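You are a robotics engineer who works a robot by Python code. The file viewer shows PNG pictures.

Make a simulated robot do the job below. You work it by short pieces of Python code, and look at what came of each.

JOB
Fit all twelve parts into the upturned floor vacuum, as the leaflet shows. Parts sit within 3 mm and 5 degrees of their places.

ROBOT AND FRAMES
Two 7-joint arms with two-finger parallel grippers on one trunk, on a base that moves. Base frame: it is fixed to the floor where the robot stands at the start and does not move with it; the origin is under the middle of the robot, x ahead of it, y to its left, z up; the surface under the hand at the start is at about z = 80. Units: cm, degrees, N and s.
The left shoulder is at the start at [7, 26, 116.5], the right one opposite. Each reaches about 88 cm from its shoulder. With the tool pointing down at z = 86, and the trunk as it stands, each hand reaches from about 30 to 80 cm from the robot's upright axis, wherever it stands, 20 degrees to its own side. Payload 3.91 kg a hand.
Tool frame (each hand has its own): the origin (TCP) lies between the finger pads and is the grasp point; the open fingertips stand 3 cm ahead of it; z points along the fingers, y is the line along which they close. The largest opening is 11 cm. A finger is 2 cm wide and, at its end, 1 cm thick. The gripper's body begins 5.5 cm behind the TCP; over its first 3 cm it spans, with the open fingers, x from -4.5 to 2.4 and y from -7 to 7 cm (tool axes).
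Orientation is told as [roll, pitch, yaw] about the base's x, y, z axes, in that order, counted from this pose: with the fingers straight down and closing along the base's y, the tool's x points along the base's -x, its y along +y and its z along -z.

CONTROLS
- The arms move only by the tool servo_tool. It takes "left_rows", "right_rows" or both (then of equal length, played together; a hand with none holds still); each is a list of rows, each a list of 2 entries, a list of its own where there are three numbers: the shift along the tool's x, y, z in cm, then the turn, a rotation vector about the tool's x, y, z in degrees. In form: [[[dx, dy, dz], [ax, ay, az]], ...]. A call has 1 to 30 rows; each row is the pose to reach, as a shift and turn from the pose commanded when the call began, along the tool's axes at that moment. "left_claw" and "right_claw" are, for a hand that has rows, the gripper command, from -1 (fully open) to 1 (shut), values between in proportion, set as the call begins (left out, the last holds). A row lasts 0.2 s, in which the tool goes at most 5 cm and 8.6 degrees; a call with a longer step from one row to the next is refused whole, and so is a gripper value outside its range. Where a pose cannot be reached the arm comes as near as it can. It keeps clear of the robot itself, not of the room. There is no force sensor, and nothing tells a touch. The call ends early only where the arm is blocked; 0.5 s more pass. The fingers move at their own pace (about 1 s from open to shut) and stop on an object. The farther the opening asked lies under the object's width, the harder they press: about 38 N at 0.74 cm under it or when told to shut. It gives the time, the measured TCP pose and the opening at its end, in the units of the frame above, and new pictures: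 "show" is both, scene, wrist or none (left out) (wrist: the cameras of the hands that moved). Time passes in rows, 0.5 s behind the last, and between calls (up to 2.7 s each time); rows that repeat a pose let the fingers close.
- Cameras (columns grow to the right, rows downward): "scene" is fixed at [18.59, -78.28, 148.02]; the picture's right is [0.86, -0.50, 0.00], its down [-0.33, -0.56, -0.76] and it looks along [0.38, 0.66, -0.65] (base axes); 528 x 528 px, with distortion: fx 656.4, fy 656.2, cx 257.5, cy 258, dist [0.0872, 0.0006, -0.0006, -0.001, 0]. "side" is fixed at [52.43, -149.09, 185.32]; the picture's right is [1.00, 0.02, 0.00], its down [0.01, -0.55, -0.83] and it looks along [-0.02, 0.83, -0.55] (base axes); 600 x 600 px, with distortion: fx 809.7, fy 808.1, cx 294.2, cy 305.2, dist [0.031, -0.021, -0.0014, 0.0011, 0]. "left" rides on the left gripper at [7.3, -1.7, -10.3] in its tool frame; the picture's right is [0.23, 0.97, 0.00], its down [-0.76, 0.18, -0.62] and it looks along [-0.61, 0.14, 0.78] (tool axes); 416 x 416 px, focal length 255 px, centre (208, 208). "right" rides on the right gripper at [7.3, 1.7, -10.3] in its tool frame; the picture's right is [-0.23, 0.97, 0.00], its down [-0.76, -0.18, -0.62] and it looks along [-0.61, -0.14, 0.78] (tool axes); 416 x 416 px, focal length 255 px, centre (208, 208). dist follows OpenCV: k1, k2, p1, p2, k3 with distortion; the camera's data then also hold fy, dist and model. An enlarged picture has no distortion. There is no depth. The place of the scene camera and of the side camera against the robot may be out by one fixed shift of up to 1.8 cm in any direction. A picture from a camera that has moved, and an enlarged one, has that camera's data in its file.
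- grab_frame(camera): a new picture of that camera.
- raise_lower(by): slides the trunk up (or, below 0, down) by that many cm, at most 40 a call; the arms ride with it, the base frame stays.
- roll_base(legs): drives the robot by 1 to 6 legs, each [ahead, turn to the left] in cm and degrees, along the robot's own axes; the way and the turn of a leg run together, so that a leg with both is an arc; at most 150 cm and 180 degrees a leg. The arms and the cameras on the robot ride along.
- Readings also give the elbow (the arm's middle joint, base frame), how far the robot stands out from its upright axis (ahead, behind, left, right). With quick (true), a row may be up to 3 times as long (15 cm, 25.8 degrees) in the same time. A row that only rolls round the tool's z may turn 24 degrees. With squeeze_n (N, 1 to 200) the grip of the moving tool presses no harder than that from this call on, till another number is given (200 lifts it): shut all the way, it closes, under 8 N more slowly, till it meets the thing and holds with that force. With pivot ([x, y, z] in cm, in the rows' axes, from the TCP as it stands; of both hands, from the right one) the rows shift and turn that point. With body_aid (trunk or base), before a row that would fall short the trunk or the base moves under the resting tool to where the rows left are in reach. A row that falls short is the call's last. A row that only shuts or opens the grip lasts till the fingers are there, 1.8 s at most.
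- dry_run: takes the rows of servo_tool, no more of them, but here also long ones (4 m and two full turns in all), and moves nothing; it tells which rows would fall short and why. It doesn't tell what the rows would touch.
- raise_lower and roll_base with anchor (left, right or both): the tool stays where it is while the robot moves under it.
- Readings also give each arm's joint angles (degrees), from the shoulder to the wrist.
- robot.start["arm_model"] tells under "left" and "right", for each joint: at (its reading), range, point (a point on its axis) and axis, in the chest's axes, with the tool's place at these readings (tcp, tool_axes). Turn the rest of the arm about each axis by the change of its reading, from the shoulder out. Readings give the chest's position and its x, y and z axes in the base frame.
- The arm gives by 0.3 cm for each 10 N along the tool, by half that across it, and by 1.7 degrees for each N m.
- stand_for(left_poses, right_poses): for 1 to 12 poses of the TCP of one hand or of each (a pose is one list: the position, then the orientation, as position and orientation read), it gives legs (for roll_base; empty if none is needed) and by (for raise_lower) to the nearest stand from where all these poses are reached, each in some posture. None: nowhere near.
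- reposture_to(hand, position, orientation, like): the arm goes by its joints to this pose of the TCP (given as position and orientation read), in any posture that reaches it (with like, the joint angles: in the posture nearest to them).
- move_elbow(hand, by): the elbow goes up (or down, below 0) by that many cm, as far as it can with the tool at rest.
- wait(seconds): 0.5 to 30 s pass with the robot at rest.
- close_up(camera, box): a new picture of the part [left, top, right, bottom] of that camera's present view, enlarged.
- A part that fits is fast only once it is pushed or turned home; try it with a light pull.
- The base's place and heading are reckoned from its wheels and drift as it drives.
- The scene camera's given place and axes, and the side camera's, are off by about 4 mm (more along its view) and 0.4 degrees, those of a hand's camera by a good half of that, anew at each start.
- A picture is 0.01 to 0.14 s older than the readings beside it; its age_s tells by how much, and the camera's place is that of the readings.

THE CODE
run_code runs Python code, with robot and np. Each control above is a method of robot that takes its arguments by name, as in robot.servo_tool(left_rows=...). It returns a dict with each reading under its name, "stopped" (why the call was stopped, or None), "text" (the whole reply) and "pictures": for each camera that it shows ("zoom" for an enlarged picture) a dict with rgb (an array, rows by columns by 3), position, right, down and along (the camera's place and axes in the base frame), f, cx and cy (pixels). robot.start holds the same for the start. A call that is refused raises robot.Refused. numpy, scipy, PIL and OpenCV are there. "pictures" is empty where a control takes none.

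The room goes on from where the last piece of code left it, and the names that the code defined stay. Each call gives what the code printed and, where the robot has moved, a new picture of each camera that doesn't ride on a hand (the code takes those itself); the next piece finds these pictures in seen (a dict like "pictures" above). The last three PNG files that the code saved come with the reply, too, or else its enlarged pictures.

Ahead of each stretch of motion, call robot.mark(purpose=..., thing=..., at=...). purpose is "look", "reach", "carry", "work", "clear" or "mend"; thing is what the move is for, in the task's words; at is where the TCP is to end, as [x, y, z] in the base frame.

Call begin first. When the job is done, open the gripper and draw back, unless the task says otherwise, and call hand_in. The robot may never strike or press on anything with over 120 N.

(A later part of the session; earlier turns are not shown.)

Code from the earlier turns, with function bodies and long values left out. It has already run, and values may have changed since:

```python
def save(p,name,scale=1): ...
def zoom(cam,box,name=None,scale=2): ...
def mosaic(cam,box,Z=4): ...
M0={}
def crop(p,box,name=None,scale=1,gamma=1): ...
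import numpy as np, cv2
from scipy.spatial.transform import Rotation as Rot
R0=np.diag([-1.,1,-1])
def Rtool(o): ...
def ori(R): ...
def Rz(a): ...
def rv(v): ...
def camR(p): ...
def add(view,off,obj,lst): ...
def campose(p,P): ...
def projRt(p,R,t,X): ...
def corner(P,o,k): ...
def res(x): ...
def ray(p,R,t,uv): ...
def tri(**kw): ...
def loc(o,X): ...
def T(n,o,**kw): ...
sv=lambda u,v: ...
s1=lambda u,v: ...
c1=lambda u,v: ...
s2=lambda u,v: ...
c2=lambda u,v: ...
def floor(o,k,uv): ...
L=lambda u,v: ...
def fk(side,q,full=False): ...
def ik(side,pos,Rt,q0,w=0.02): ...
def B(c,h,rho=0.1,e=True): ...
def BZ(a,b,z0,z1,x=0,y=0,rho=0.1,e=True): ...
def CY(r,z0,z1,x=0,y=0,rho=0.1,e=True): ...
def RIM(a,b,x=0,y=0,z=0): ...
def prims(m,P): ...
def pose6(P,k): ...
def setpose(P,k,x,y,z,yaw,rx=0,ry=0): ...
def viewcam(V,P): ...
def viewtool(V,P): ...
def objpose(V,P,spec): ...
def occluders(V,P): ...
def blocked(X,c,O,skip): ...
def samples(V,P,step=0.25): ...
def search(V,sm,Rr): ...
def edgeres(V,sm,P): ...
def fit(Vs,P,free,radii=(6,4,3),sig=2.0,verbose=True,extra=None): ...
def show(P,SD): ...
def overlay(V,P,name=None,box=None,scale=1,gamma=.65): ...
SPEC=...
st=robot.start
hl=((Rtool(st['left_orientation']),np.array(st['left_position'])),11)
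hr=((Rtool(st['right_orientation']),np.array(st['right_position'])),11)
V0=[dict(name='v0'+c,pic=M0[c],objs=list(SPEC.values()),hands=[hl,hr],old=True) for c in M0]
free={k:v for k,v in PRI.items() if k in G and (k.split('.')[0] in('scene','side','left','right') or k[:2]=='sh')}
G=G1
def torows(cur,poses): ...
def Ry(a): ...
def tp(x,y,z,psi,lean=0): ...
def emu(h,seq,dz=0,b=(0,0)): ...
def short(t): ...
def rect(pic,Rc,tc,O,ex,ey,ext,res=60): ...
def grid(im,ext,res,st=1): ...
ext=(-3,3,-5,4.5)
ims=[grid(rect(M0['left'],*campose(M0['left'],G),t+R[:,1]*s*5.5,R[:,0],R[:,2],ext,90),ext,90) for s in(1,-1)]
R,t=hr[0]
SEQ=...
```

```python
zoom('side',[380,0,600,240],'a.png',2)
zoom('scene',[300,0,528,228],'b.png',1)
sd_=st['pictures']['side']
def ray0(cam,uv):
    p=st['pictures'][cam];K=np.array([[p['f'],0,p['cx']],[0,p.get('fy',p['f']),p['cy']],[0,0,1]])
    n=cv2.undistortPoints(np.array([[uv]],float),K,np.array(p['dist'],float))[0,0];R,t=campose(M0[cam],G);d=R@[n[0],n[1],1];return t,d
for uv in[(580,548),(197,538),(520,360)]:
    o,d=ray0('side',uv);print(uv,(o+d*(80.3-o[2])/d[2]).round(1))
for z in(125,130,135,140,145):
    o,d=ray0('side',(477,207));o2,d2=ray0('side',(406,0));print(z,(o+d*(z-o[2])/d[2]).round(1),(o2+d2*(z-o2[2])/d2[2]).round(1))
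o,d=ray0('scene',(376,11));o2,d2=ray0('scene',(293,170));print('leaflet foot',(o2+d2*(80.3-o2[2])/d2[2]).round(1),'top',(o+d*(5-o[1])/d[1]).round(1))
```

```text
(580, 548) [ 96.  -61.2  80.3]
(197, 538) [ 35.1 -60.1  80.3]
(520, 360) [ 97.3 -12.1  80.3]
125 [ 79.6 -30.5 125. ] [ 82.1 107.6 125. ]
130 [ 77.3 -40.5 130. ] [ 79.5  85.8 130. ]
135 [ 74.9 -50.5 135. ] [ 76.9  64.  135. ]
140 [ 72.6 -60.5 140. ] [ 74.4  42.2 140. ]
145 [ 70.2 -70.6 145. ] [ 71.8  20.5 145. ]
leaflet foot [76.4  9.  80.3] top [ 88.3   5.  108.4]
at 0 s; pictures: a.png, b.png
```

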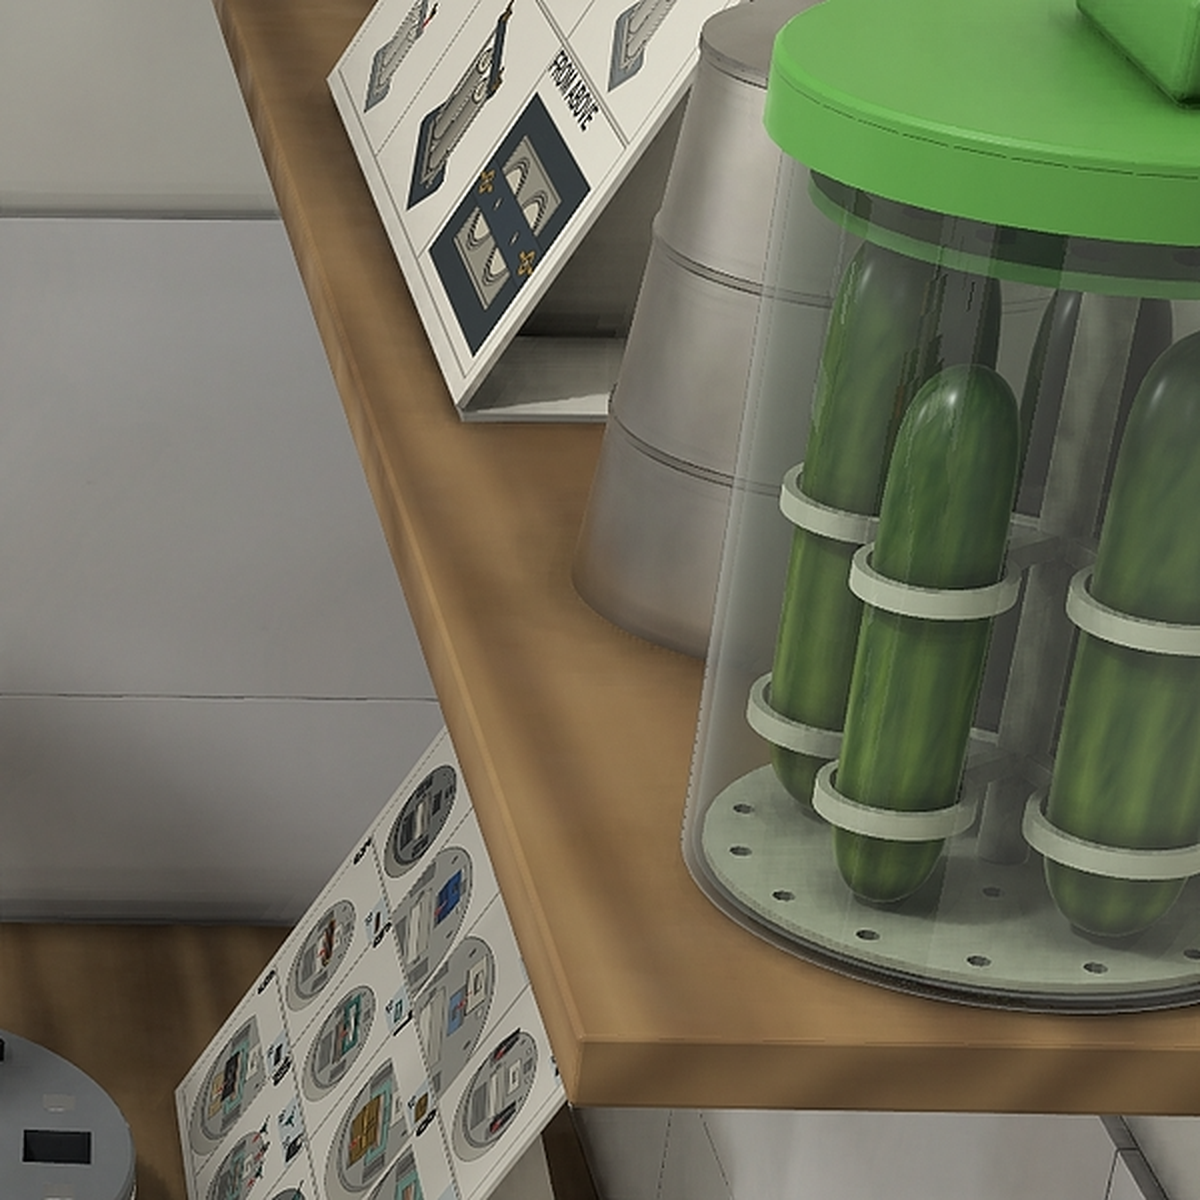

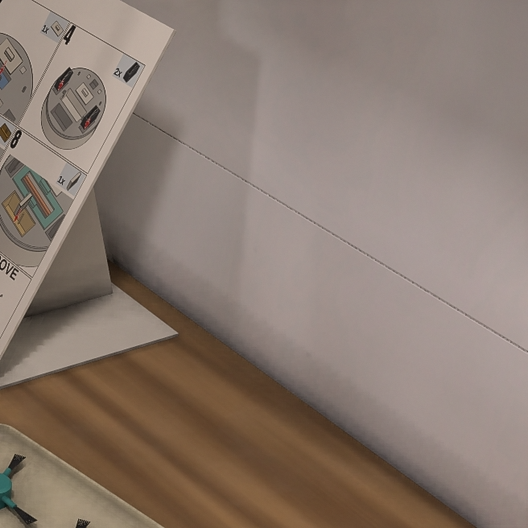

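```python
CP={v:campose(M0[v],G) for v in M0}
pz=zoom('left',[85,160,155,230]);pz['cam']='left'
# leaflet plane from three triangulated corners
a=tri(side=(1097,697),scene=(1236-550+0,0))[0] if 0 else None
Rc,tc=campose(pz,G)
o,d=ray0('scene',(293,168));foot=o+d*(80.7-o[2])/d[2]
o,d=ray0('side',(398,220));foot2=o+d*(80.9-o[2])/d[2]
ex=foot-foot2;ex[2]=0;ex/=np.linalg.norm(ex);back=np.array([-ex[1],ex[0],0]);print(foot,foot2,ex,back)
up=back*np.sin(np.radians(25))+np.array([0,0,1])*np.cos(np.radians(25))
im=rect(pz,Rc,tc,foot,ex,-up,(-12,1,-12,0),80);save(im,'a.png')
ims=[]
for k in('SA','SB'):
    for v in('side','scene','right'):
        ims.append(grid(rect(M0[v],*CP[v],np.array([G[k+'.x'],G[k+'.y'],G['zt']+.85]),np.array([1,0,0]),np.array([0,-1,0]),(-5,5,-5,5),50),(-5,5,-5,5),50))
save(np.vstack([np.hstack(ims[:3]),np.hstack(ims[3:])]),'b.png')
for k,ss,cc in[('SA',[(869,848),(996,845),(945,906)],[(664,163),(775,119),(787,200)]),('SB',[(875,1000),(1006,991),(961,1061)],[(809,318),(917,263),(946,353)])]:
    for s_,c_ in zip(ss,cc):
        X,e=tri(side=s_,scene=c_);q=X-[G[k+'.x'],G[k+'.y'],G['zt']];print(k,np.degrees(np.arctan2(q[1],q[0])).round(1),np.hypot(*q[:2]).round(2),q[2].round(2),round(e,2))
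```

```text
[76.43270152  9.07011534 80.7       ] [77.57115408 49.69971729 80.9       ] [-0.02800928 -0.99960766  0.        ] [ 0.99960766 -0.02800928  0.        ]
SA 155.7 2.56 0.96 0.02
SA 31.8 2.75 0.85 0.01
SA -86.9 2.6 0.94 0.04
SB 158.7 2.59 0.95 0.01
SB 36.6 2.77 0.85 0.01
SB -83.7 2.64 1.0 0.03
at 0 s; pictures: a.png, b.png
```

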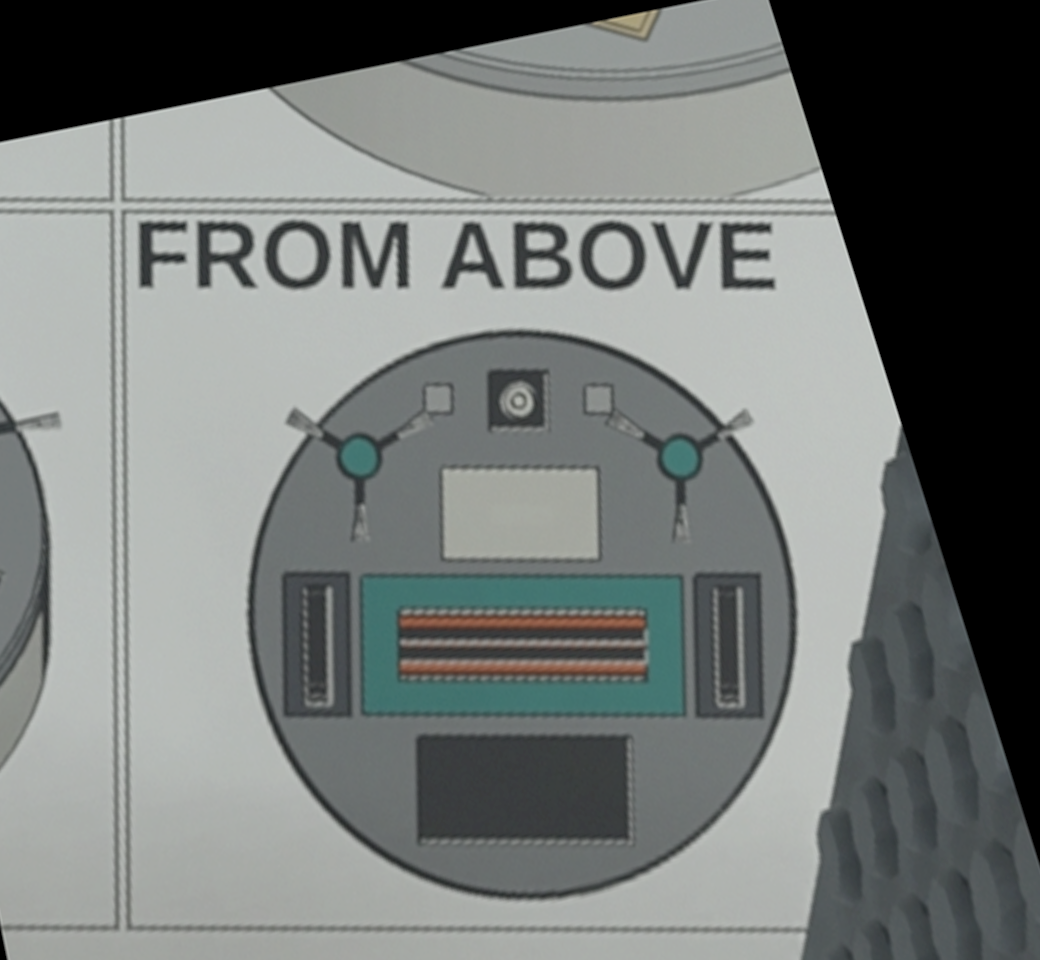

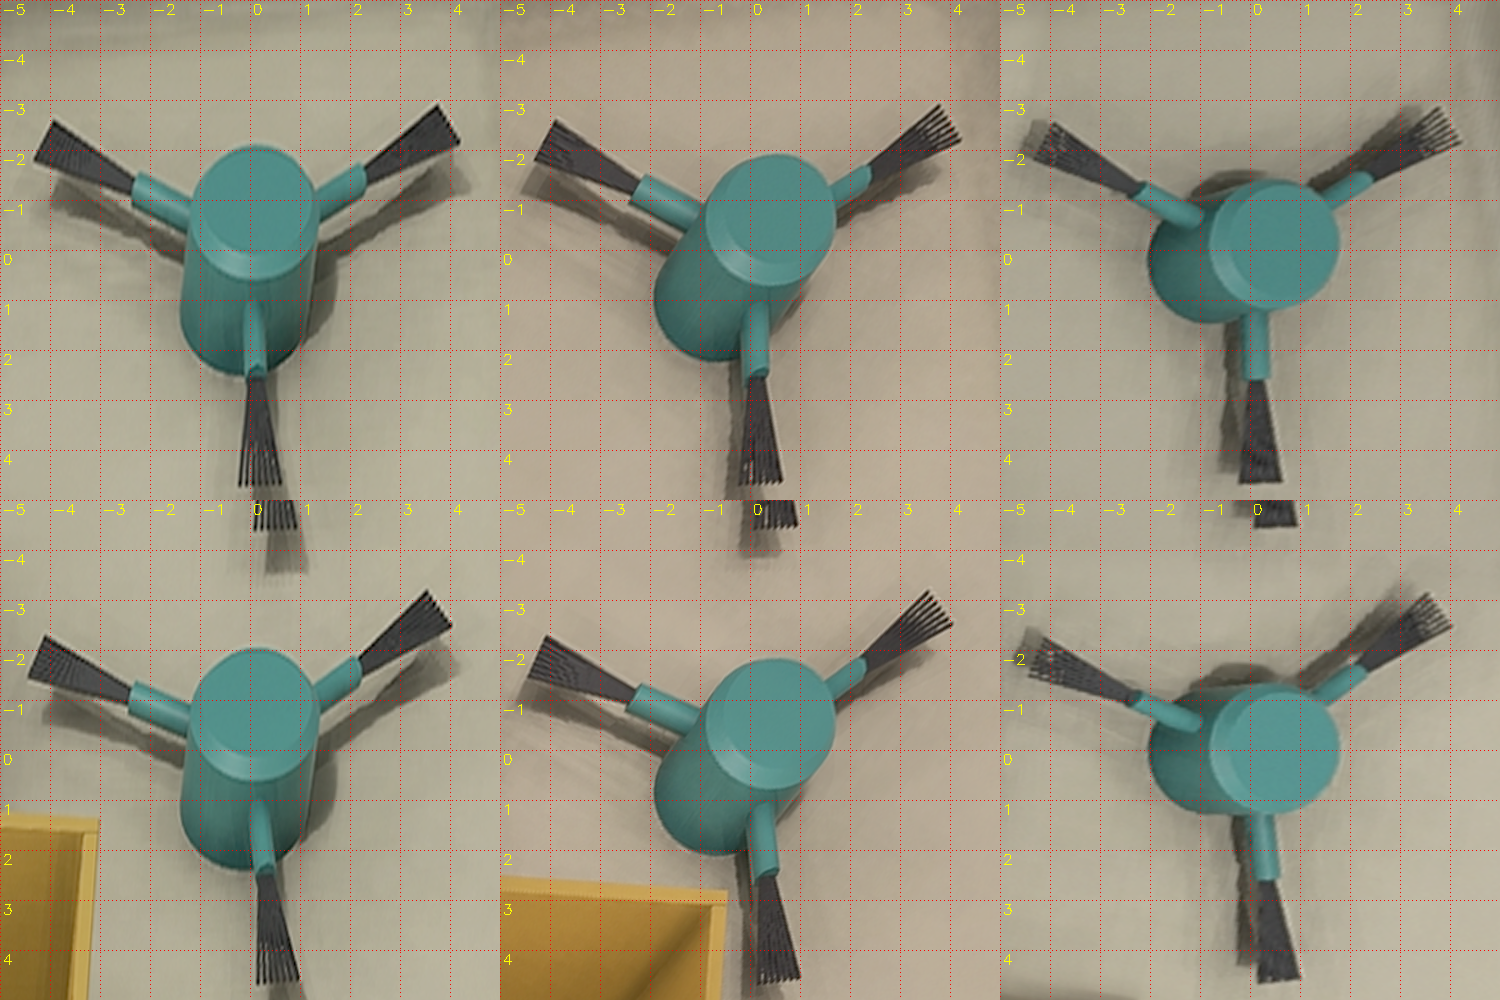

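```python
robot.mark(purpose='reach',thing='battery',at=[62.8,-33.8,113.1])
r=robot.roll_base(legs=[[0,-79],[19.3,0],[0,39]]);print(r['text'])
if not r['stopped']:
    r=robot.raise_lower(by=20,anchor='both');print(r['text'])
LAST=r
```

```text
time_s: 7.1
left_position: [63.76, -33.21, 113.01]
left_orientation: [0.0, 0.1, -39.0]
left_grip_width: 11.0
left_joint angles: [131.1, 26.1, -118.9, 87.8, -83.8, 36.5, 144.2]
left_elbow: [56.34, -9.62, 138.57]
right_position: [20.93, -54.23, 115.35]
right_orientation: [0.1, -0.2, -39.0]
right_grip_width: 11.03
right_joint angles: [133.0, 29.2, -85.9, 131.7, -81.1, 44.4, -162.4]
right_elbow: [2.94, -71.83, 139.98]
trunk travel left (down, up): [-67.5, 26.5]
robot x, y, heading: [4.09, -19.15, -39.2]
stands out: [60.3, 28.4, 48.5, 48.0]
chest position: [4.3, -19.21, 116.56]
chest axes: [[0.7767, -0.6299, -0.0001], [0.6299, 0.7767, -0.0007], [0.0005, 0.0004, 1.0]]
time_s: 10.6
left_position: [63.57, -33.14, 112.96]
left_orientation: [0.0, 0.2, -39.0]
left_grip_width: 11.0
left_joint angles: [111.0, 30.7, -120.7, 97.7, -68.3, 15.3, 155.1]
left_elbow: [61.83, -10.8, 146.82]
right_position: [20.83, -54.17, 115.26]
right_orientation: [0.1, 0.0, -39.0]
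right_grip_width: 11.03
right_joint angles: [107.2, 24.9, -97.5, 143.4, -77.3, 9.1, -151.5]
right_elbow: [11.72, -75.3, 146.48]
trunk travel left (down, up): [-87.5, 6.5]
robot x, y, heading: [4.09, -19.15, -39.3]
stands out: [60.0, 28.4, 51.1, 46.4]
chest position: [4.3, -19.31, 136.23]
chest axes: [[0.7765, -0.6302, -0.0001], [0.6302, 0.7765, 0.0], [0.0001, -0.0001, 1.0]]
at 11 s; pictures: scene, side
```

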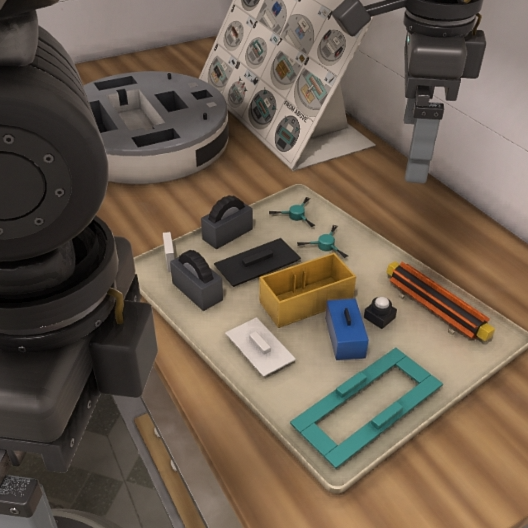

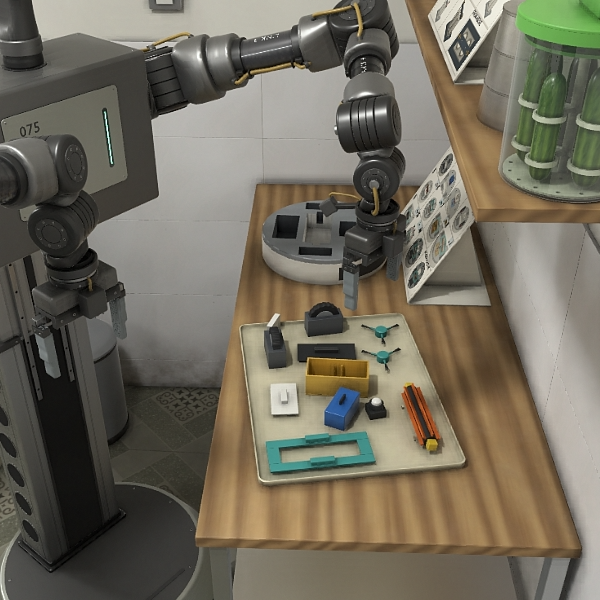

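```python
VIEWS={}
def toolpose(r): return (Rtool(r['left_orientation']),np.array(r['left_position'],float))
def snap(name,objs,Z=3,box=(0,0,400,280)):
    pic=mosaic('left',list(box),Z);T=toolpose(LAST)
    V=dict(name=name,pic=pic,objs=[SPEC[o] if isinstance(o,str) else o for o in objs],tool=T,hands=[(T,LAST['left_grip_width'])],r={k:v for k,v in LAST.items() if k!='pictures'})
    for i in range(3): G[f'{name}.t{i}']=0;G[f'{name}.r{i}']=0
    VIEWS[name]=V;return V
def vfree(n,st=.04,sr=.1): return {**{f'{n}.t{i}':(0,st) for i in range(3)},**{f'{n}.r{i}':(0,sr) for i in range(3)}}
TRAY=[k for k in SPEC if k!='V']
V=snap('a1',TRAY,4,(0,0,416,290))
R,t=V['tool'];print('cam in tool',R.T@(V['pic']['position']-t), (R.T@camR(V['pic'])).round(4))
R,t=hl[0];print('cam in tool',R.T@(M0['left']['position']-t), (R.T@camR(M0['left'])).round(4))
overlay(V,G,'a.png')
```

```text
cam in tool [  7.40127834  -1.82102109 -10.26422725] [[ 2.251e-01 -7.595e-01 -6.103e-01]
 [ 9.743e-01  1.756e-01  1.409e-01]
 [ 2.000e-04 -6.263e-01  7.796e-01]]
cam in tool [  7.28        -1.56793961 -10.27727908] [[ 0.227  -0.7615 -0.6071]
 [ 0.9739  0.1754  0.1441]
 [-0.0033 -0.624   0.7814]]
at 11 s; pictures: a.png
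```

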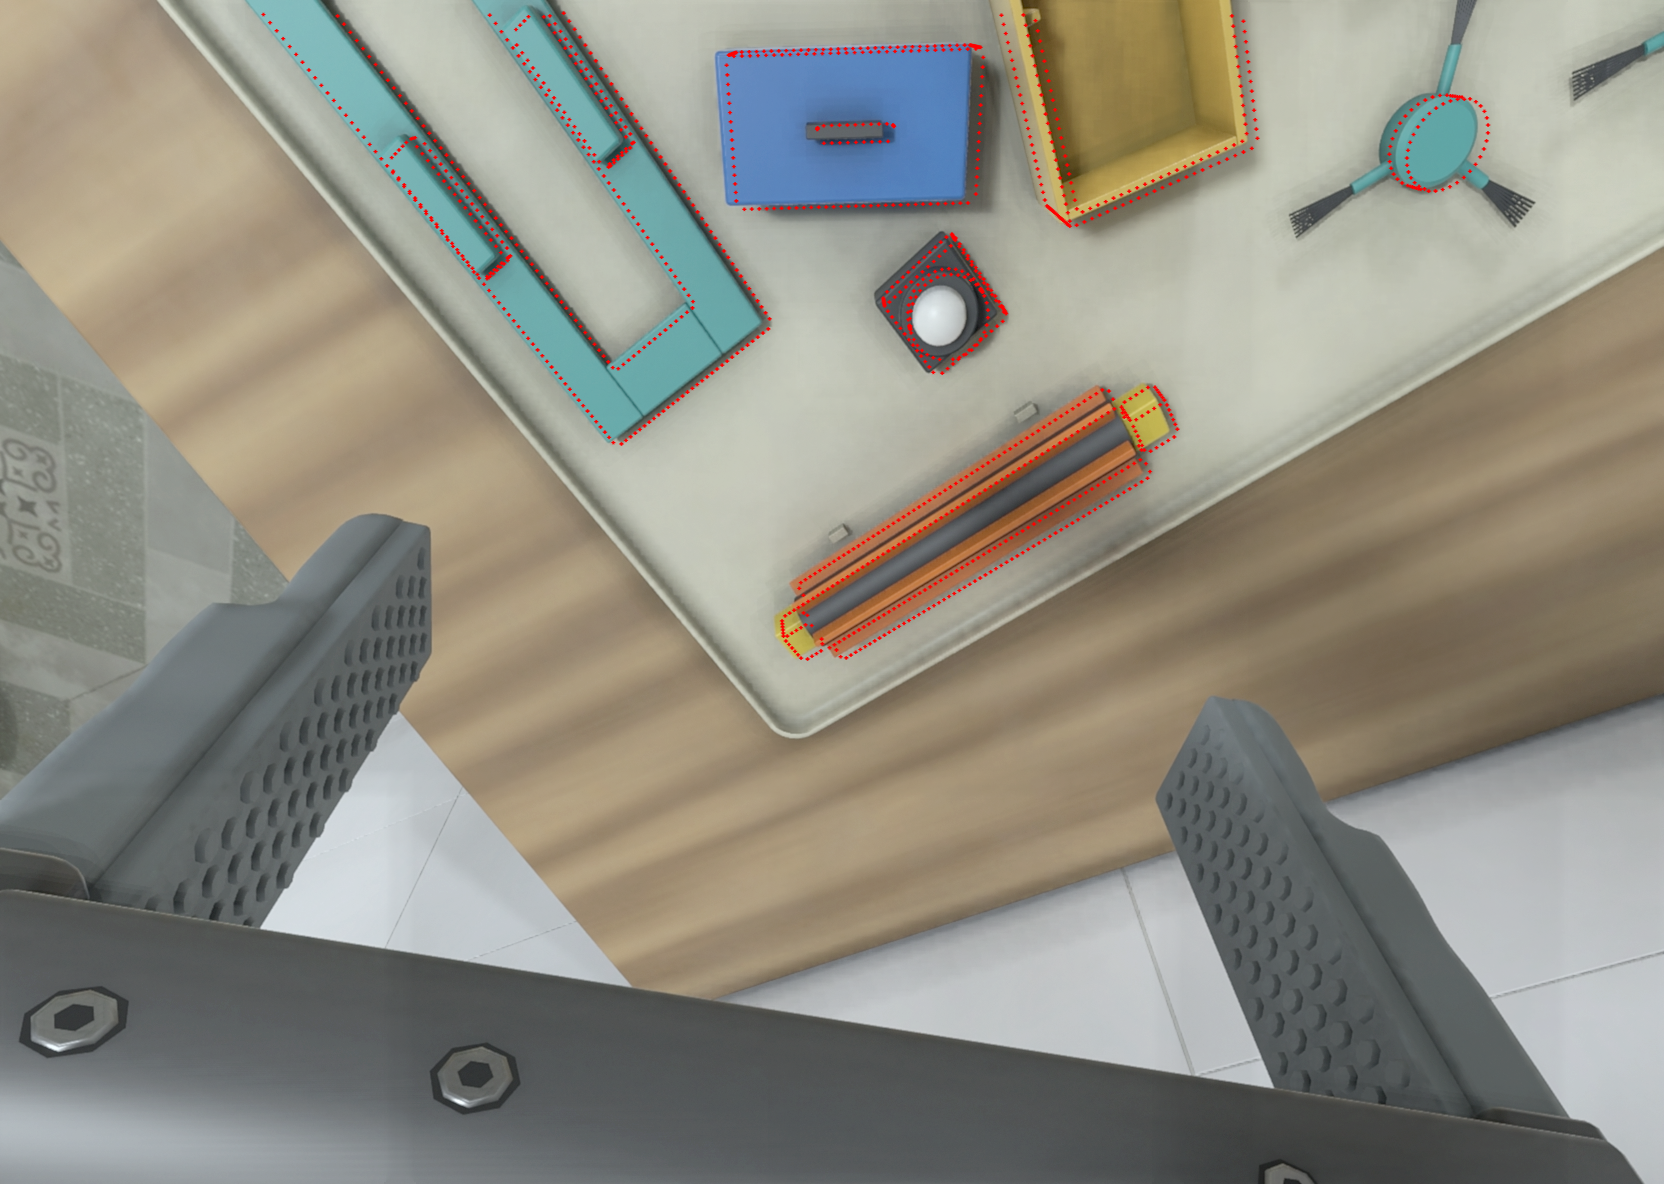

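```python
for i in range(2):
    r=robot.grab_frame(camera='left');p=r['pictures']['left'];print(r['text'],p['position'],p['right'],p['down'],p['along'])
print(V['pic']['position'])
def fkw(r):
    p,R=fk('left',r['left_joint angles']);C_=np.array(r['chest axes']).T;return C_@R,np.array(r['chest position'])+C_@p
R,t=fkw(LAST);print('fk',t.round(2),ori(R).round(2),'reading',LAST['left_position'],LAST['left_orientation'])
Mt=np.array([7.3,-1.7,-10.3])
# nominal mount: right has no z part, camera looks at a point on the tool axis
al=np.array([-7.3,1.7,0])/np.hypot(7.3,1.7)*0.6248+np.array([0,0,0.7808]);al/=np.linalg.norm(al);ri=np.array([1.7,7.3,0])/np.hypot(7.3,1.7);MR=np.array([ri,np.cross(al,ri),al]).T;print(MR.round(4))
def camtool(p): R=camR(p)@MR.T;return R,np.array(p['position'])-R@Mt
R,t=camtool(V['pic']);print('from cam',t.round(2),ori(R).round(2))
R,t=camtool(M0['left']);print('from cam start',t.round(2),ori(R).round(2))
```

```text
taken [ 56.7  -29.92 123.25] [4.382e-01 8.989e-01 6.000e-04] [ 0.7025 -0.3429  0.6237] [ 0.5608 -0.2729 -0.7817]
taken [ 56.7  -29.92 123.25] [4.382e-01 8.989e-01 6.000e-04] [ 0.7025 -0.3429  0.6237] [ 0.5608 -0.2729 -0.7817]
[ 56.7  -29.92 123.25]
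fk [ 63.65 -33.24 112.95] [ 2.000e-02  1.000e-01 -3.901e+01] reading [63.57, -33.14, 112.96] [0.0, 0.2, -39.0]
[[ 0.2268 -0.7604 -0.6085]
 [ 0.9739  0.1771  0.1417]
 [ 0.     -0.6248  0.7808]]
from cam [ 63.43 -33.19 112.94] [ 1.00e-02  9.00e-02 -3.91e+01]
from cam start [ 54.89  26.74 113.08] [0.07 0.1  0.01]
at 11 s; pictures: none, as the robot has not moved
```

```python
def avgtool(r,pic=None):
    L=[toolpose(r),fkw(r)]+([camtool(pic)] if pic is not None else []);w=np.array([1,.5,1][:len(L)]);w/=w.sum()
    return Rot.from_matrix([a for a,b in L]).mean(w).as_matrix(),sum(k*b for k,(a,b) in zip(w,L))
def retool(V,r):
    pic=V['pic'];V.setdefault('rawcam',{k:pic[k] for k in('position','right','down','along')})
    R,t=avgtool(r,V['rawcam']);C_=R@MR;pic.update(position=t+R@Mt,right=C_[:,0],down=C_[:,1],along=C_[:,2]);V['tool']=(R,t)
    for i in range(3): G.setdefault(f"{V['name']}.t{i}",0);G.setdefault(f"{V['name']}.r{i}",0)
def snap(name,objs,Z=3,box=(0,0,400,280)):
    V=dict(name=name,pic=mosaic('left',list(box),Z),objs=[SPEC[o] if isinstance(o,str) else o for o in objs],r={k:v for k,v in LAST.items() if k!='pictures'})
    retool(V,LAST);V['hands']=[(V['tool'],LAST['left_grip_width'])];VIEWS[name]=V;return V
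def vfree(n,st=.07,sr=.08,sz=.03): return {**{f'{n}.t{i}':(0,st if i<2 else sz) for i in range(3)},**{f'{n}.r{i}':(0,sr) for i in range(3)}}
retool(V,LAST);retool(V0[0],st)
Q,SD=fit([V],G,vfree('a1',1,.3,.3),radii=(16,10,5,3));show(Q,SD)
Q,SD=fit([V0[0]],Q,vfree('v0left',1,.3,.3),radii=(8,5,3));show(Q,SD)
FREE=dict(free);FREE.update({'od.x':(0,1),'od.y':(0,1),'od.yaw':(0,1)});FREE.update(vfree('a1'));FREE.update(vfree('v0left'))
for i in range(3): FREE[f'left.t{i}']=(0,.2);FREE[f'right.t{i}']=(0,.22);FREE[f'left.r{i}']=(0,.2);FREE[f'right.r{i}']=(0,.22)
G,SD=fit(V0+[V],Q,FREE,radii=(3,3));show(G,SD)
```

```text
n 1253 median |r| px 0.44 inliers 0.9
a1: t0=0.123(0.039) t1=0.226(0.039) t2=0.027(0.015) r0=0.041(0.071) r1=-0.057(0.071) r2=-0.023(0.024) 
n 829 median |r| px 0.12 inliers 0.98
v0left: t0=-0.030(0.038) t1=0.098(0.025) t2=-0.019(0.015) r0=0.090(0.051) r1=0.025(0.082) r2=0.006(0.018) 
n 9884 median |r| px 0.21 inliers 0.91
scene: t0=-0.092(0.229) r0=0.230(0.028) t1=0.051(0.213) r1=0.066(0.087) t2=-0.258(0.370) r2=-0.140(0.072) 
side: t0=0.087(0.234) r0=0.138(0.026) t1=0.060(0.214) r1=0.230(0.091) t2=0.478(0.393) r2=0.188(0.065) 
left: t0=0.006(0.139) r0=-0.072(0.085) t1=-0.062(0.143) r1=0.042(0.098) t2=-0.022(0.142) r2=-0.102(0.102) 
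right: t0=0.072(0.154) r0=-0.185(0.071) t1=0.105(0.151) r1=0.060(0.089) t2=-0.033(0.146) r2=0.138(0.088) 
sh0: sh0=-0.393(0.345) 
sh1: sh1=0.482(0.395) 
sh2: sh2=-1.257(0.322) 
zt: zt=80.641(0.171) 
vac: wa=7.969(0.021) wb=3.808(0.014) wy=11.990(0.026) ba=5.974(0.016) bb=12.396(0.033) bx=-8.093(0.018) ra=6.790(0.017) rb=15.216(0.038) ta=4.174(0.015) tb=7.999(0.028) tx=7.389(0.017) ca=3.384(0.018) cx=13.778(0.031) sa=1.694(0.022) sb=17.786(0.051) pr=0.387(0.007) ph=1.031(0.014) px=10.579(0.024) py=9.391(0.022) 
bat: a=7.841(0.022) b=4.043(0.013) h=3.557(0.018) ha=2.390(0.038) hb=0.378(0.022) hh=4.573(0.039) 
cov: a=9.185(0.036) b=5.179(0.020) h=0.868(0.022) t=0.267(0.037) ha=3.613(0.040) hb=1.204(0.020) hh=1.769(0.028) 
lid: a=12.240(0.034) b=5.870(0.031) h=0.850(0.021) t=0.268(0.031) ha=5.008(0.036) hb=1.239(0.025) hh=1.776(0.021) 
whe: a=7.830(0.020) b=3.646(0.015) h=4.350(0.020) 
fil: a=5.117(0.036) b=1.208(0.014) h=3.756(0.027) 
bin: a=12.251(0.028) b=5.876(0.015) h=4.908(0.015) t=0.302(0.005) 
cas: a=3.234(0.013) h=1.765(0.023) r=1.395(0.008) hh=2.798(0.033) 
gua: a=18.763(0.042) b=7.811(0.020) h=0.943(0.015) t=0.325(0.017) ia=14.393(0.034) ib=4.024(0.012) ha=4.385(0.020) hb=1.274(0.013) hy=2.944(0.008) hh=1.825(0.018) 
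sbr: r=1.310(0.007) h=1.469(0.021) 
rol: L=17.597(0.041) cl=1.385(0.019) c=1.579(0.013) R=1.892(0.006) fl=14.563(0.039) ft=0.285(0.010) 
V: x=55.417(0.215) y=32.694(0.203) yaw=-3.977(0.145) 
Bat: x=59.406(0.150) y=-30.744(0.149) yaw=-114.469(0.167) 
Cov: x=48.264(0.147) y=-26.784(0.149) yaw=-86.162(0.181) 
WA: x=46.019(0.153) y=-12.377(0.155) yaw=-80.190(0.193) 
WB: x=56.338(0.164) y=-2.550(0.161) yaw=12.708(0.229) 
Fil: x=45.429(0.161) y=-4.060(0.162) yaw=-108.808(0.247) 
Bin: x=58.708(0.151) y=-22.232(0.150) yaw=-3.820(0.152) 
Lid: x=56.799(0.157) y=-11.506(0.155) yaw=0.967(0.182) 
Cas: x=65.873(0.154) y=-30.079(0.152) yaw=-75.465(0.430) 
Gua: x=55.024(0.151) y=-41.450(0.151) yaw=9.120(0.144) 
SA: x=68.856(0.170) y=-3.939(0.166) 
SB: x=68.551(0.162) y=-13.080(0.160) 
Rol: x=73.934(0.161) y=-32.469(0.158) yaw=-81.777(0.145) 
V: z=87.414(0.165) 
Rol: z=1.854(0.019) rx=-9.093(0.168) 
od: x=0.103(0.159) y=0.063(0.206) yaw=-0.022(0.113) 
a1: t0=0.004(0.068) t1=0.006(0.068) t2=0.015(0.026) r0=-0.016(0.069) r1=-0.013(0.069) r2=-0.003(0.079) 
v0left: t0=-0.006(0.068) t1=-0.008(0.068) t2=-0.015(0.026) r0=0.002(0.068) r1=0.005(0.070) r2=0.020(0.075)
at 11 s; pictures: none, as the robot has not moved
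```

```python
def vec(T,ref=None):
    """pose -> [x,y,z,yaw,tiltx,tilty] (tilt is a world rotation vector)"""
    R,t=T;zz=-R[:,2];ax=np.cross([0,0,1],zz);s=np.linalg.norm(ax);tl=ax/s*np.degrees(np.arcsin(s)) if s>1e-9 else np.zeros(3)
    Y=rv(-tl)@R@R0.T;psi=np.degrees(np.arctan2(Y[1,0],Y[0,0]));ref=-100 if ref is None else ref;psi=(psi-ref+180)%360-180+ref
    return np.r_[t,psi,tl[:2]]
def unvec(v): return rv([v[4],v[5],0])@Rz(v[3])@R0,np.array(v[:3],float)
def V6(x,y,z,psi,tx=0,ty=0): return np.array([x,y,z,psi,tx,ty],float)
def dist6(d): return np.maximum(np.linalg.norm(d[...,:3],axis=-1)/4.7,np.linalg.norm(d[...,3:],axis=-1)/8.1)
def plan(pts,rad=5,acc=.34,dec=.3,vmax=1,slow=None):
    """rounded polyline with eased ends; slow=(cm, cm per row) limits the last stretch"""
    pts=[np.array(p,float) for p in pts];D=[pts[0]];rad=[rad]*len(pts) if np.isscalar(rad) else [0]+list(rad)+[0]
    for i in range(1,len(pts)-1):
        a,b,c=pts[i-1:i+2];la=max(np.linalg.norm((b-a)[:3]),1e-6);lc=max(np.linalg.norm((c-b)[:3]),1e-6)
        p0=b+(a-b)*min(rad[i]/la,.5 if i>1 else .9);p1=b+(c-b)*min(rad[i]/lc,.5 if i<len(pts)-2 else .9)
        D+=list(np.linspace(D[-1],p0,60)[1:]);u=np.linspace(0,1,40)[1:,None];D+=list((1-u)**2*p0+2*u*(1-u)*b+u*u*p1)
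    D+=list(np.linspace(D[-1],pts[-1],80)[1:]);D=np.array(D);ds=dist6(np.diff(D,axis=0));keep=np.r_[True,ds>1e-9];D=D[keep]
    if len(D)<2: return [pts[-1]]
    ds=dist6(np.diff(D,axis=0));s=np.r_[0,np.cumsum(ds)];v=np.full(len(s),float(vmax))
    if slow: v[(s[-1]-s)*4.7<slow[0]]=slow[1]/4.7
    dr=np.diff(D[:,:3],axis=0)/4.7/ds[:,None];k=np.r_[0,np.linalg.norm(np.diff(dr,axis=0),axis=1)/(.5*(ds[1:]+ds[:-1])),0];v=np.minimum(v,np.maximum(.15,np.sqrt(.45/np.maximum(k,1e-6))))
    v[0]=v[-1]=0
    for i in range(1,len(s)):v[i]=min(v[i],np.sqrt(v[i-1]**2+2*acc*ds[i-1]))
    for i in range(len(s)-2,-1,-1):v[i]=min(v[i],np.sqrt(v[i+1]**2+2*dec*ds[i]))
    tt=np.r_[0,np.cumsum(2*ds/(v[1:]+v[:-1]))];n=max(1,int(np.ceil(tt[-1]-.02)))
    return [np.array([np.interp(x,tt,D[:,j]) for j in range(6)]) for x in np.linspace(0,tt[-1],n+1)[1:]]
claw=lambda w:float(np.clip(1-2*w/11,-1,1))
LOG=[]
def brief(r):
    print('t',r['time_s'],'pos',r['left_position'],'ori',r['left_orientation'],'grip',r['left_grip_width'],'q',r['left_joint angles'],'elbow',r['left_elbow'],'chest z',r['chest position'][2],'STOPPED '+str(r['stopped']) if r['stopped'] else '')
def run(path,w=None,dry=False,**kw):
    """path: 6-vectors; CMD is the pose believed to be commanded"""
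    global CMD,LAST
    rows=torows(unvec(CMD),[unvec(p) for p in path])
    if len(rows)>2 or dry:
        d=robot.dry_run(left_rows=rows)['text']
        if dry: print(len(rows),'rows',d);return
        assert 'every row' in d or 'body_aid' in kw,d
    if w is not None: kw['left_claw']=claw(w)
    r=robot.servo_tool(left_rows=rows,**kw);LAST=r;CMD=np.array(path[-1]);LOG.append((CMD.copy(),{k:v for k,v in r.items() if k!='pictures'}));brief(r)
    print('   reading-cmd',(vec(avgtool(r),CMD[3])-CMD).round(2),len(rows),'rows');return r
def go(*pts,w=None,dry=False,rad=5,slow=None,vmax=1,**kw): return run(plan([CMD,*pts],rad=rad,slow=slow,vmax=vmax),w,dry,**kw)
def mark(p,th,v): robot.mark(purpose=p,thing=th,at=[round(float(a),1) for a in v[:3]])
CMD=vec(viewtool(V,G));print(CMD.round(2))
TIP=2.85
gb=V6(G['Bat.x'],G['Bat.y'],G['zt']+G['bat.h']+.12+TIP,G['Bat.yaw']);print(gb.round(2))
mark('reach','battery',gb)
go(gb+[0,0,3,0,0,0],w=3.2)
V=snap('a2',TRAY);overlay(V,G,'a.png')
```

```text
[ 6.3530e+01 -3.3170e+01  1.1296e+02 -3.9040e+01  8.0000e-02  9.0000e-02]
[  59.41  -30.74   87.17 -114.47    0.      0.  ]
t 13.5 pos [59.63, -30.72, 90.23] ori [0.0, 0.1, -114.4] grip 3.15 q [85.1, 28.6, -125.5, 92.5, -52.5, -5.9, 77.9] elbow [62.63, -12.66, 131.58] chest z 136.22 
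   reading-cmd [ 0.22  0.07  0.1   0.04  0.11 -0.06] 13 rows
at 14 s; pictures: scene, side, a.png
```

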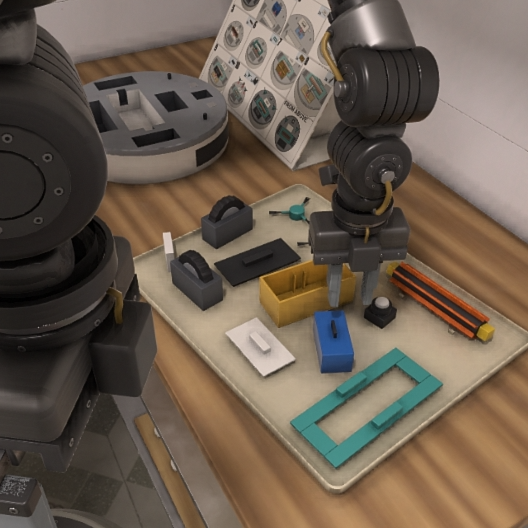

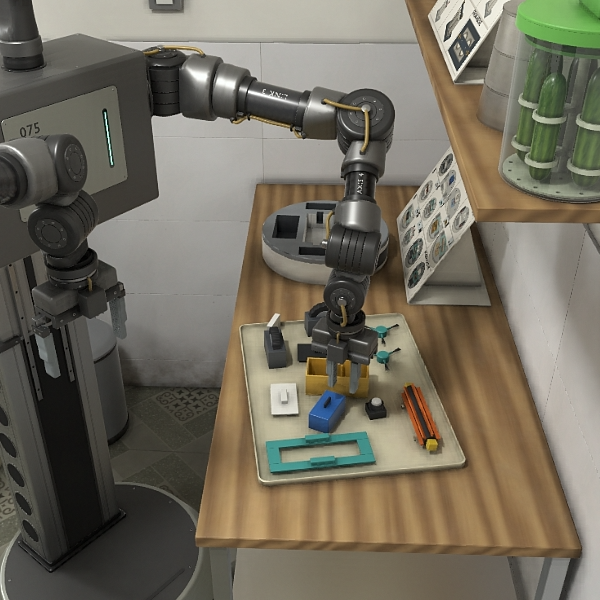

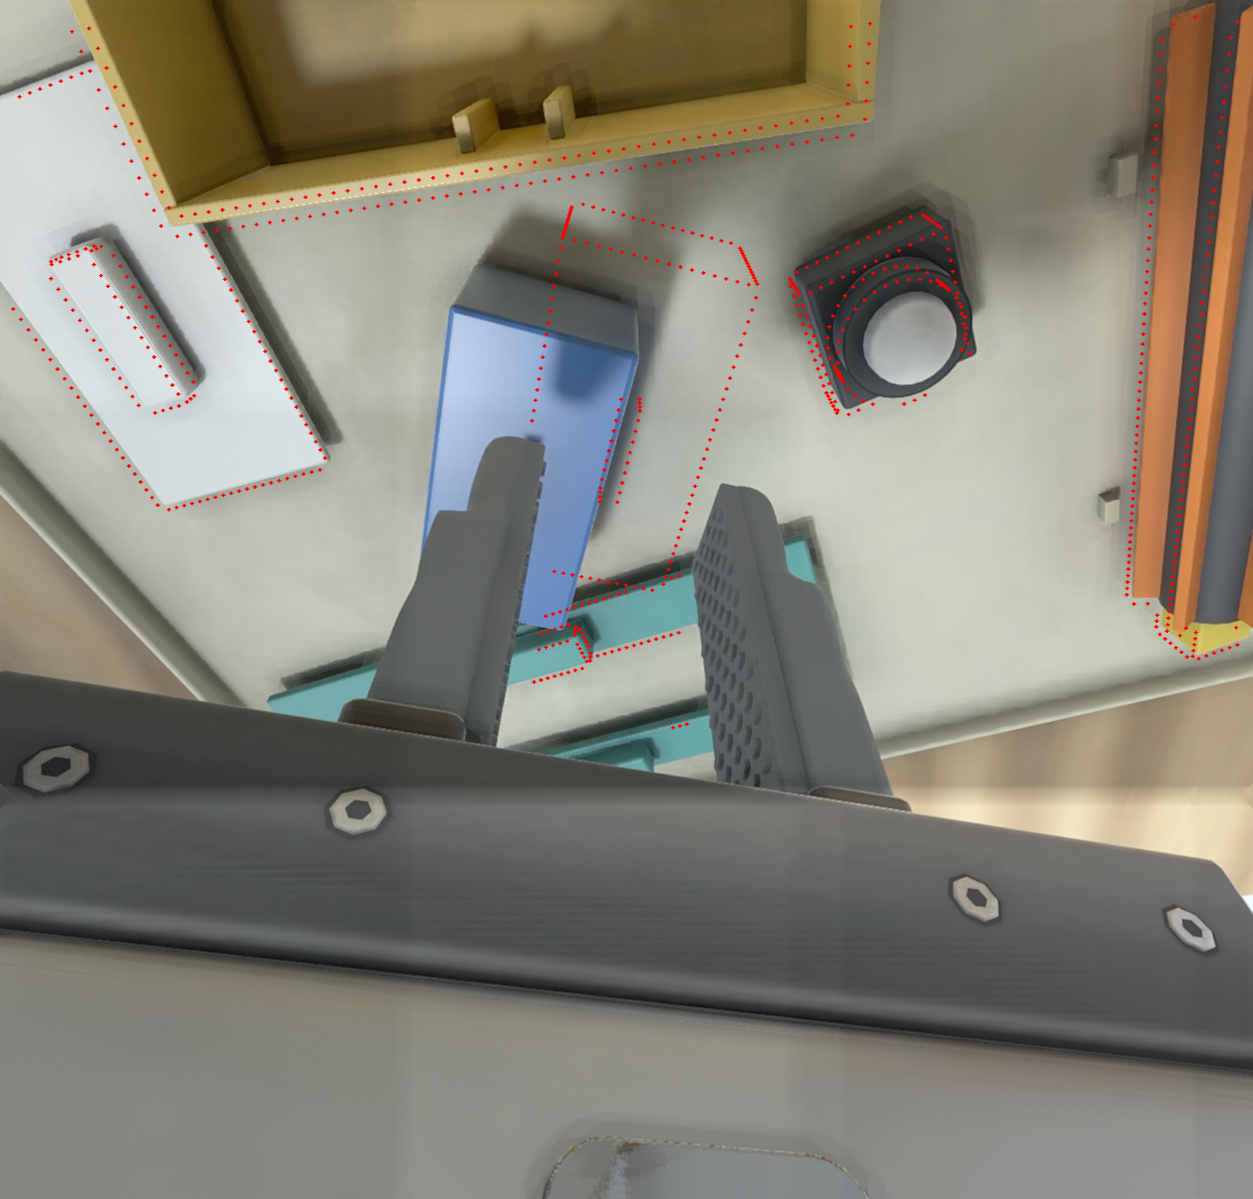

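```python
def fixedsnap(cam,box,name,objs,Z=None):
    pic=mosaic(cam,list(box),Z or (6 if cam=='side' else 5));T=avgtool(LAST)
    V=dict(name=name,pic=pic,objs=[SPEC[o] if isinstance(o,str) else o for o in objs],hands=[(T,LAST['left_grip_width'])],tool=T,old=True);VIEWS[name]=V;return V
def onplane(V,P,uv,z):
    o,d=ray(V['pic'],*viewcam(V,P),uv);return o+d*(z-o[2])/d[2]
Va2=V
# keep the battery's old pose for the earlier pictures
for k in('x','y','z','yaw','rx','ry'): G['Bat0.'+k]=G['Bat.'+k]
for W in V0+[VIEWS['a1']]: W['objs']=[('bat','Bat0','tray') if o[1]=='Bat' else o for o in W['objs']]
for k in('x','y','yaw'): FREE['Bat0.'+k]=(None,1)
Va2['noedge']=['Bat']
G,SD=fit([Va2],G,vfree('a2',1,.3,.3),radii=(18,10,5,3));show(G,SD)
Va2['noedge']=[]
z=G['zt']+G['bat.h'];a=onplane(Va2,G,(451,306),z);b=onplane(Va2,G,(638,356),z);c=onplane(Va2,G,(564,630),z)
print(a,b,c);m=(a+c)/2;G['Bat.x'],G['Bat.y']=m[:2];G['Bat.yaw']=np.degrees(np.arctan2(*(c-b)[1::-1]))
Vs=fixedsnap('side',[255,305,455,480],'s2',TRAY);Vc=fixedsnap('scene',[160,190,500,470],'c2',TRAY)
fr={f'{k}.{a}':(None,1) for k in TRAY for a in('x','y','yaw') if not(a=='yaw' and k[0]=='S')}
Q,SD=fit([Va2,Vs,Vc],G,{**fr,**vfree('a2',1,.3,.3)},radii=(10,5,3))
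for k in TRAY: print(k,[round(Q[f'{k}.{a}']-G[f'{k}.{a}' if k!='Bat' else 'Bat0.'+a],2) for a in('x','y','yaw')])
for a in('x','y','yaw'):G['Bat.'+a]=Q['Bat.'+a]
overlay(Vs,G,'a.png');overlay(Va2,G,'b.png')
```

```text
n 594 median |r| px 0.46 inliers 0.85
a2: t0=-0.151(0.010) t1=-0.131(0.007) t2=0.046(0.006) r0=-0.078(0.050) r1=-0.030(0.043) r2=-0.036(0.025) 
[ 56.48002267 -27.31945688  84.19831446] [ 60.04527555 -29.07383504  84.19831446] [ 56.65765502 -36.04353018  84.19831446]
n 4762 median |r| px 0.3 inliers 0.9
Bat [-2.88, -0.95, -1.69]
Cov [-0.01, -0.0, 0.05]
WA [0.0, -0.02, 0.04]
WB [-0.0, 0.01, -0.09]
Fil [-0.0, 0.01, 0.07]
Bin [0.0, -0.0, 0.04]
Lid [-0.0, 0.0, 0.04]
Cas [-0.01, -0.01, 0.33]
Gua [0.0, -0.0, -0.01]
SA [-0.01, -0.01, np.float64(0.0)]
SB [-0.0, -0.08, np.float64(0.0)]
Rol [0.0, -0.0, -0.02]
at 14 s; pictures: a.png, b.png
```

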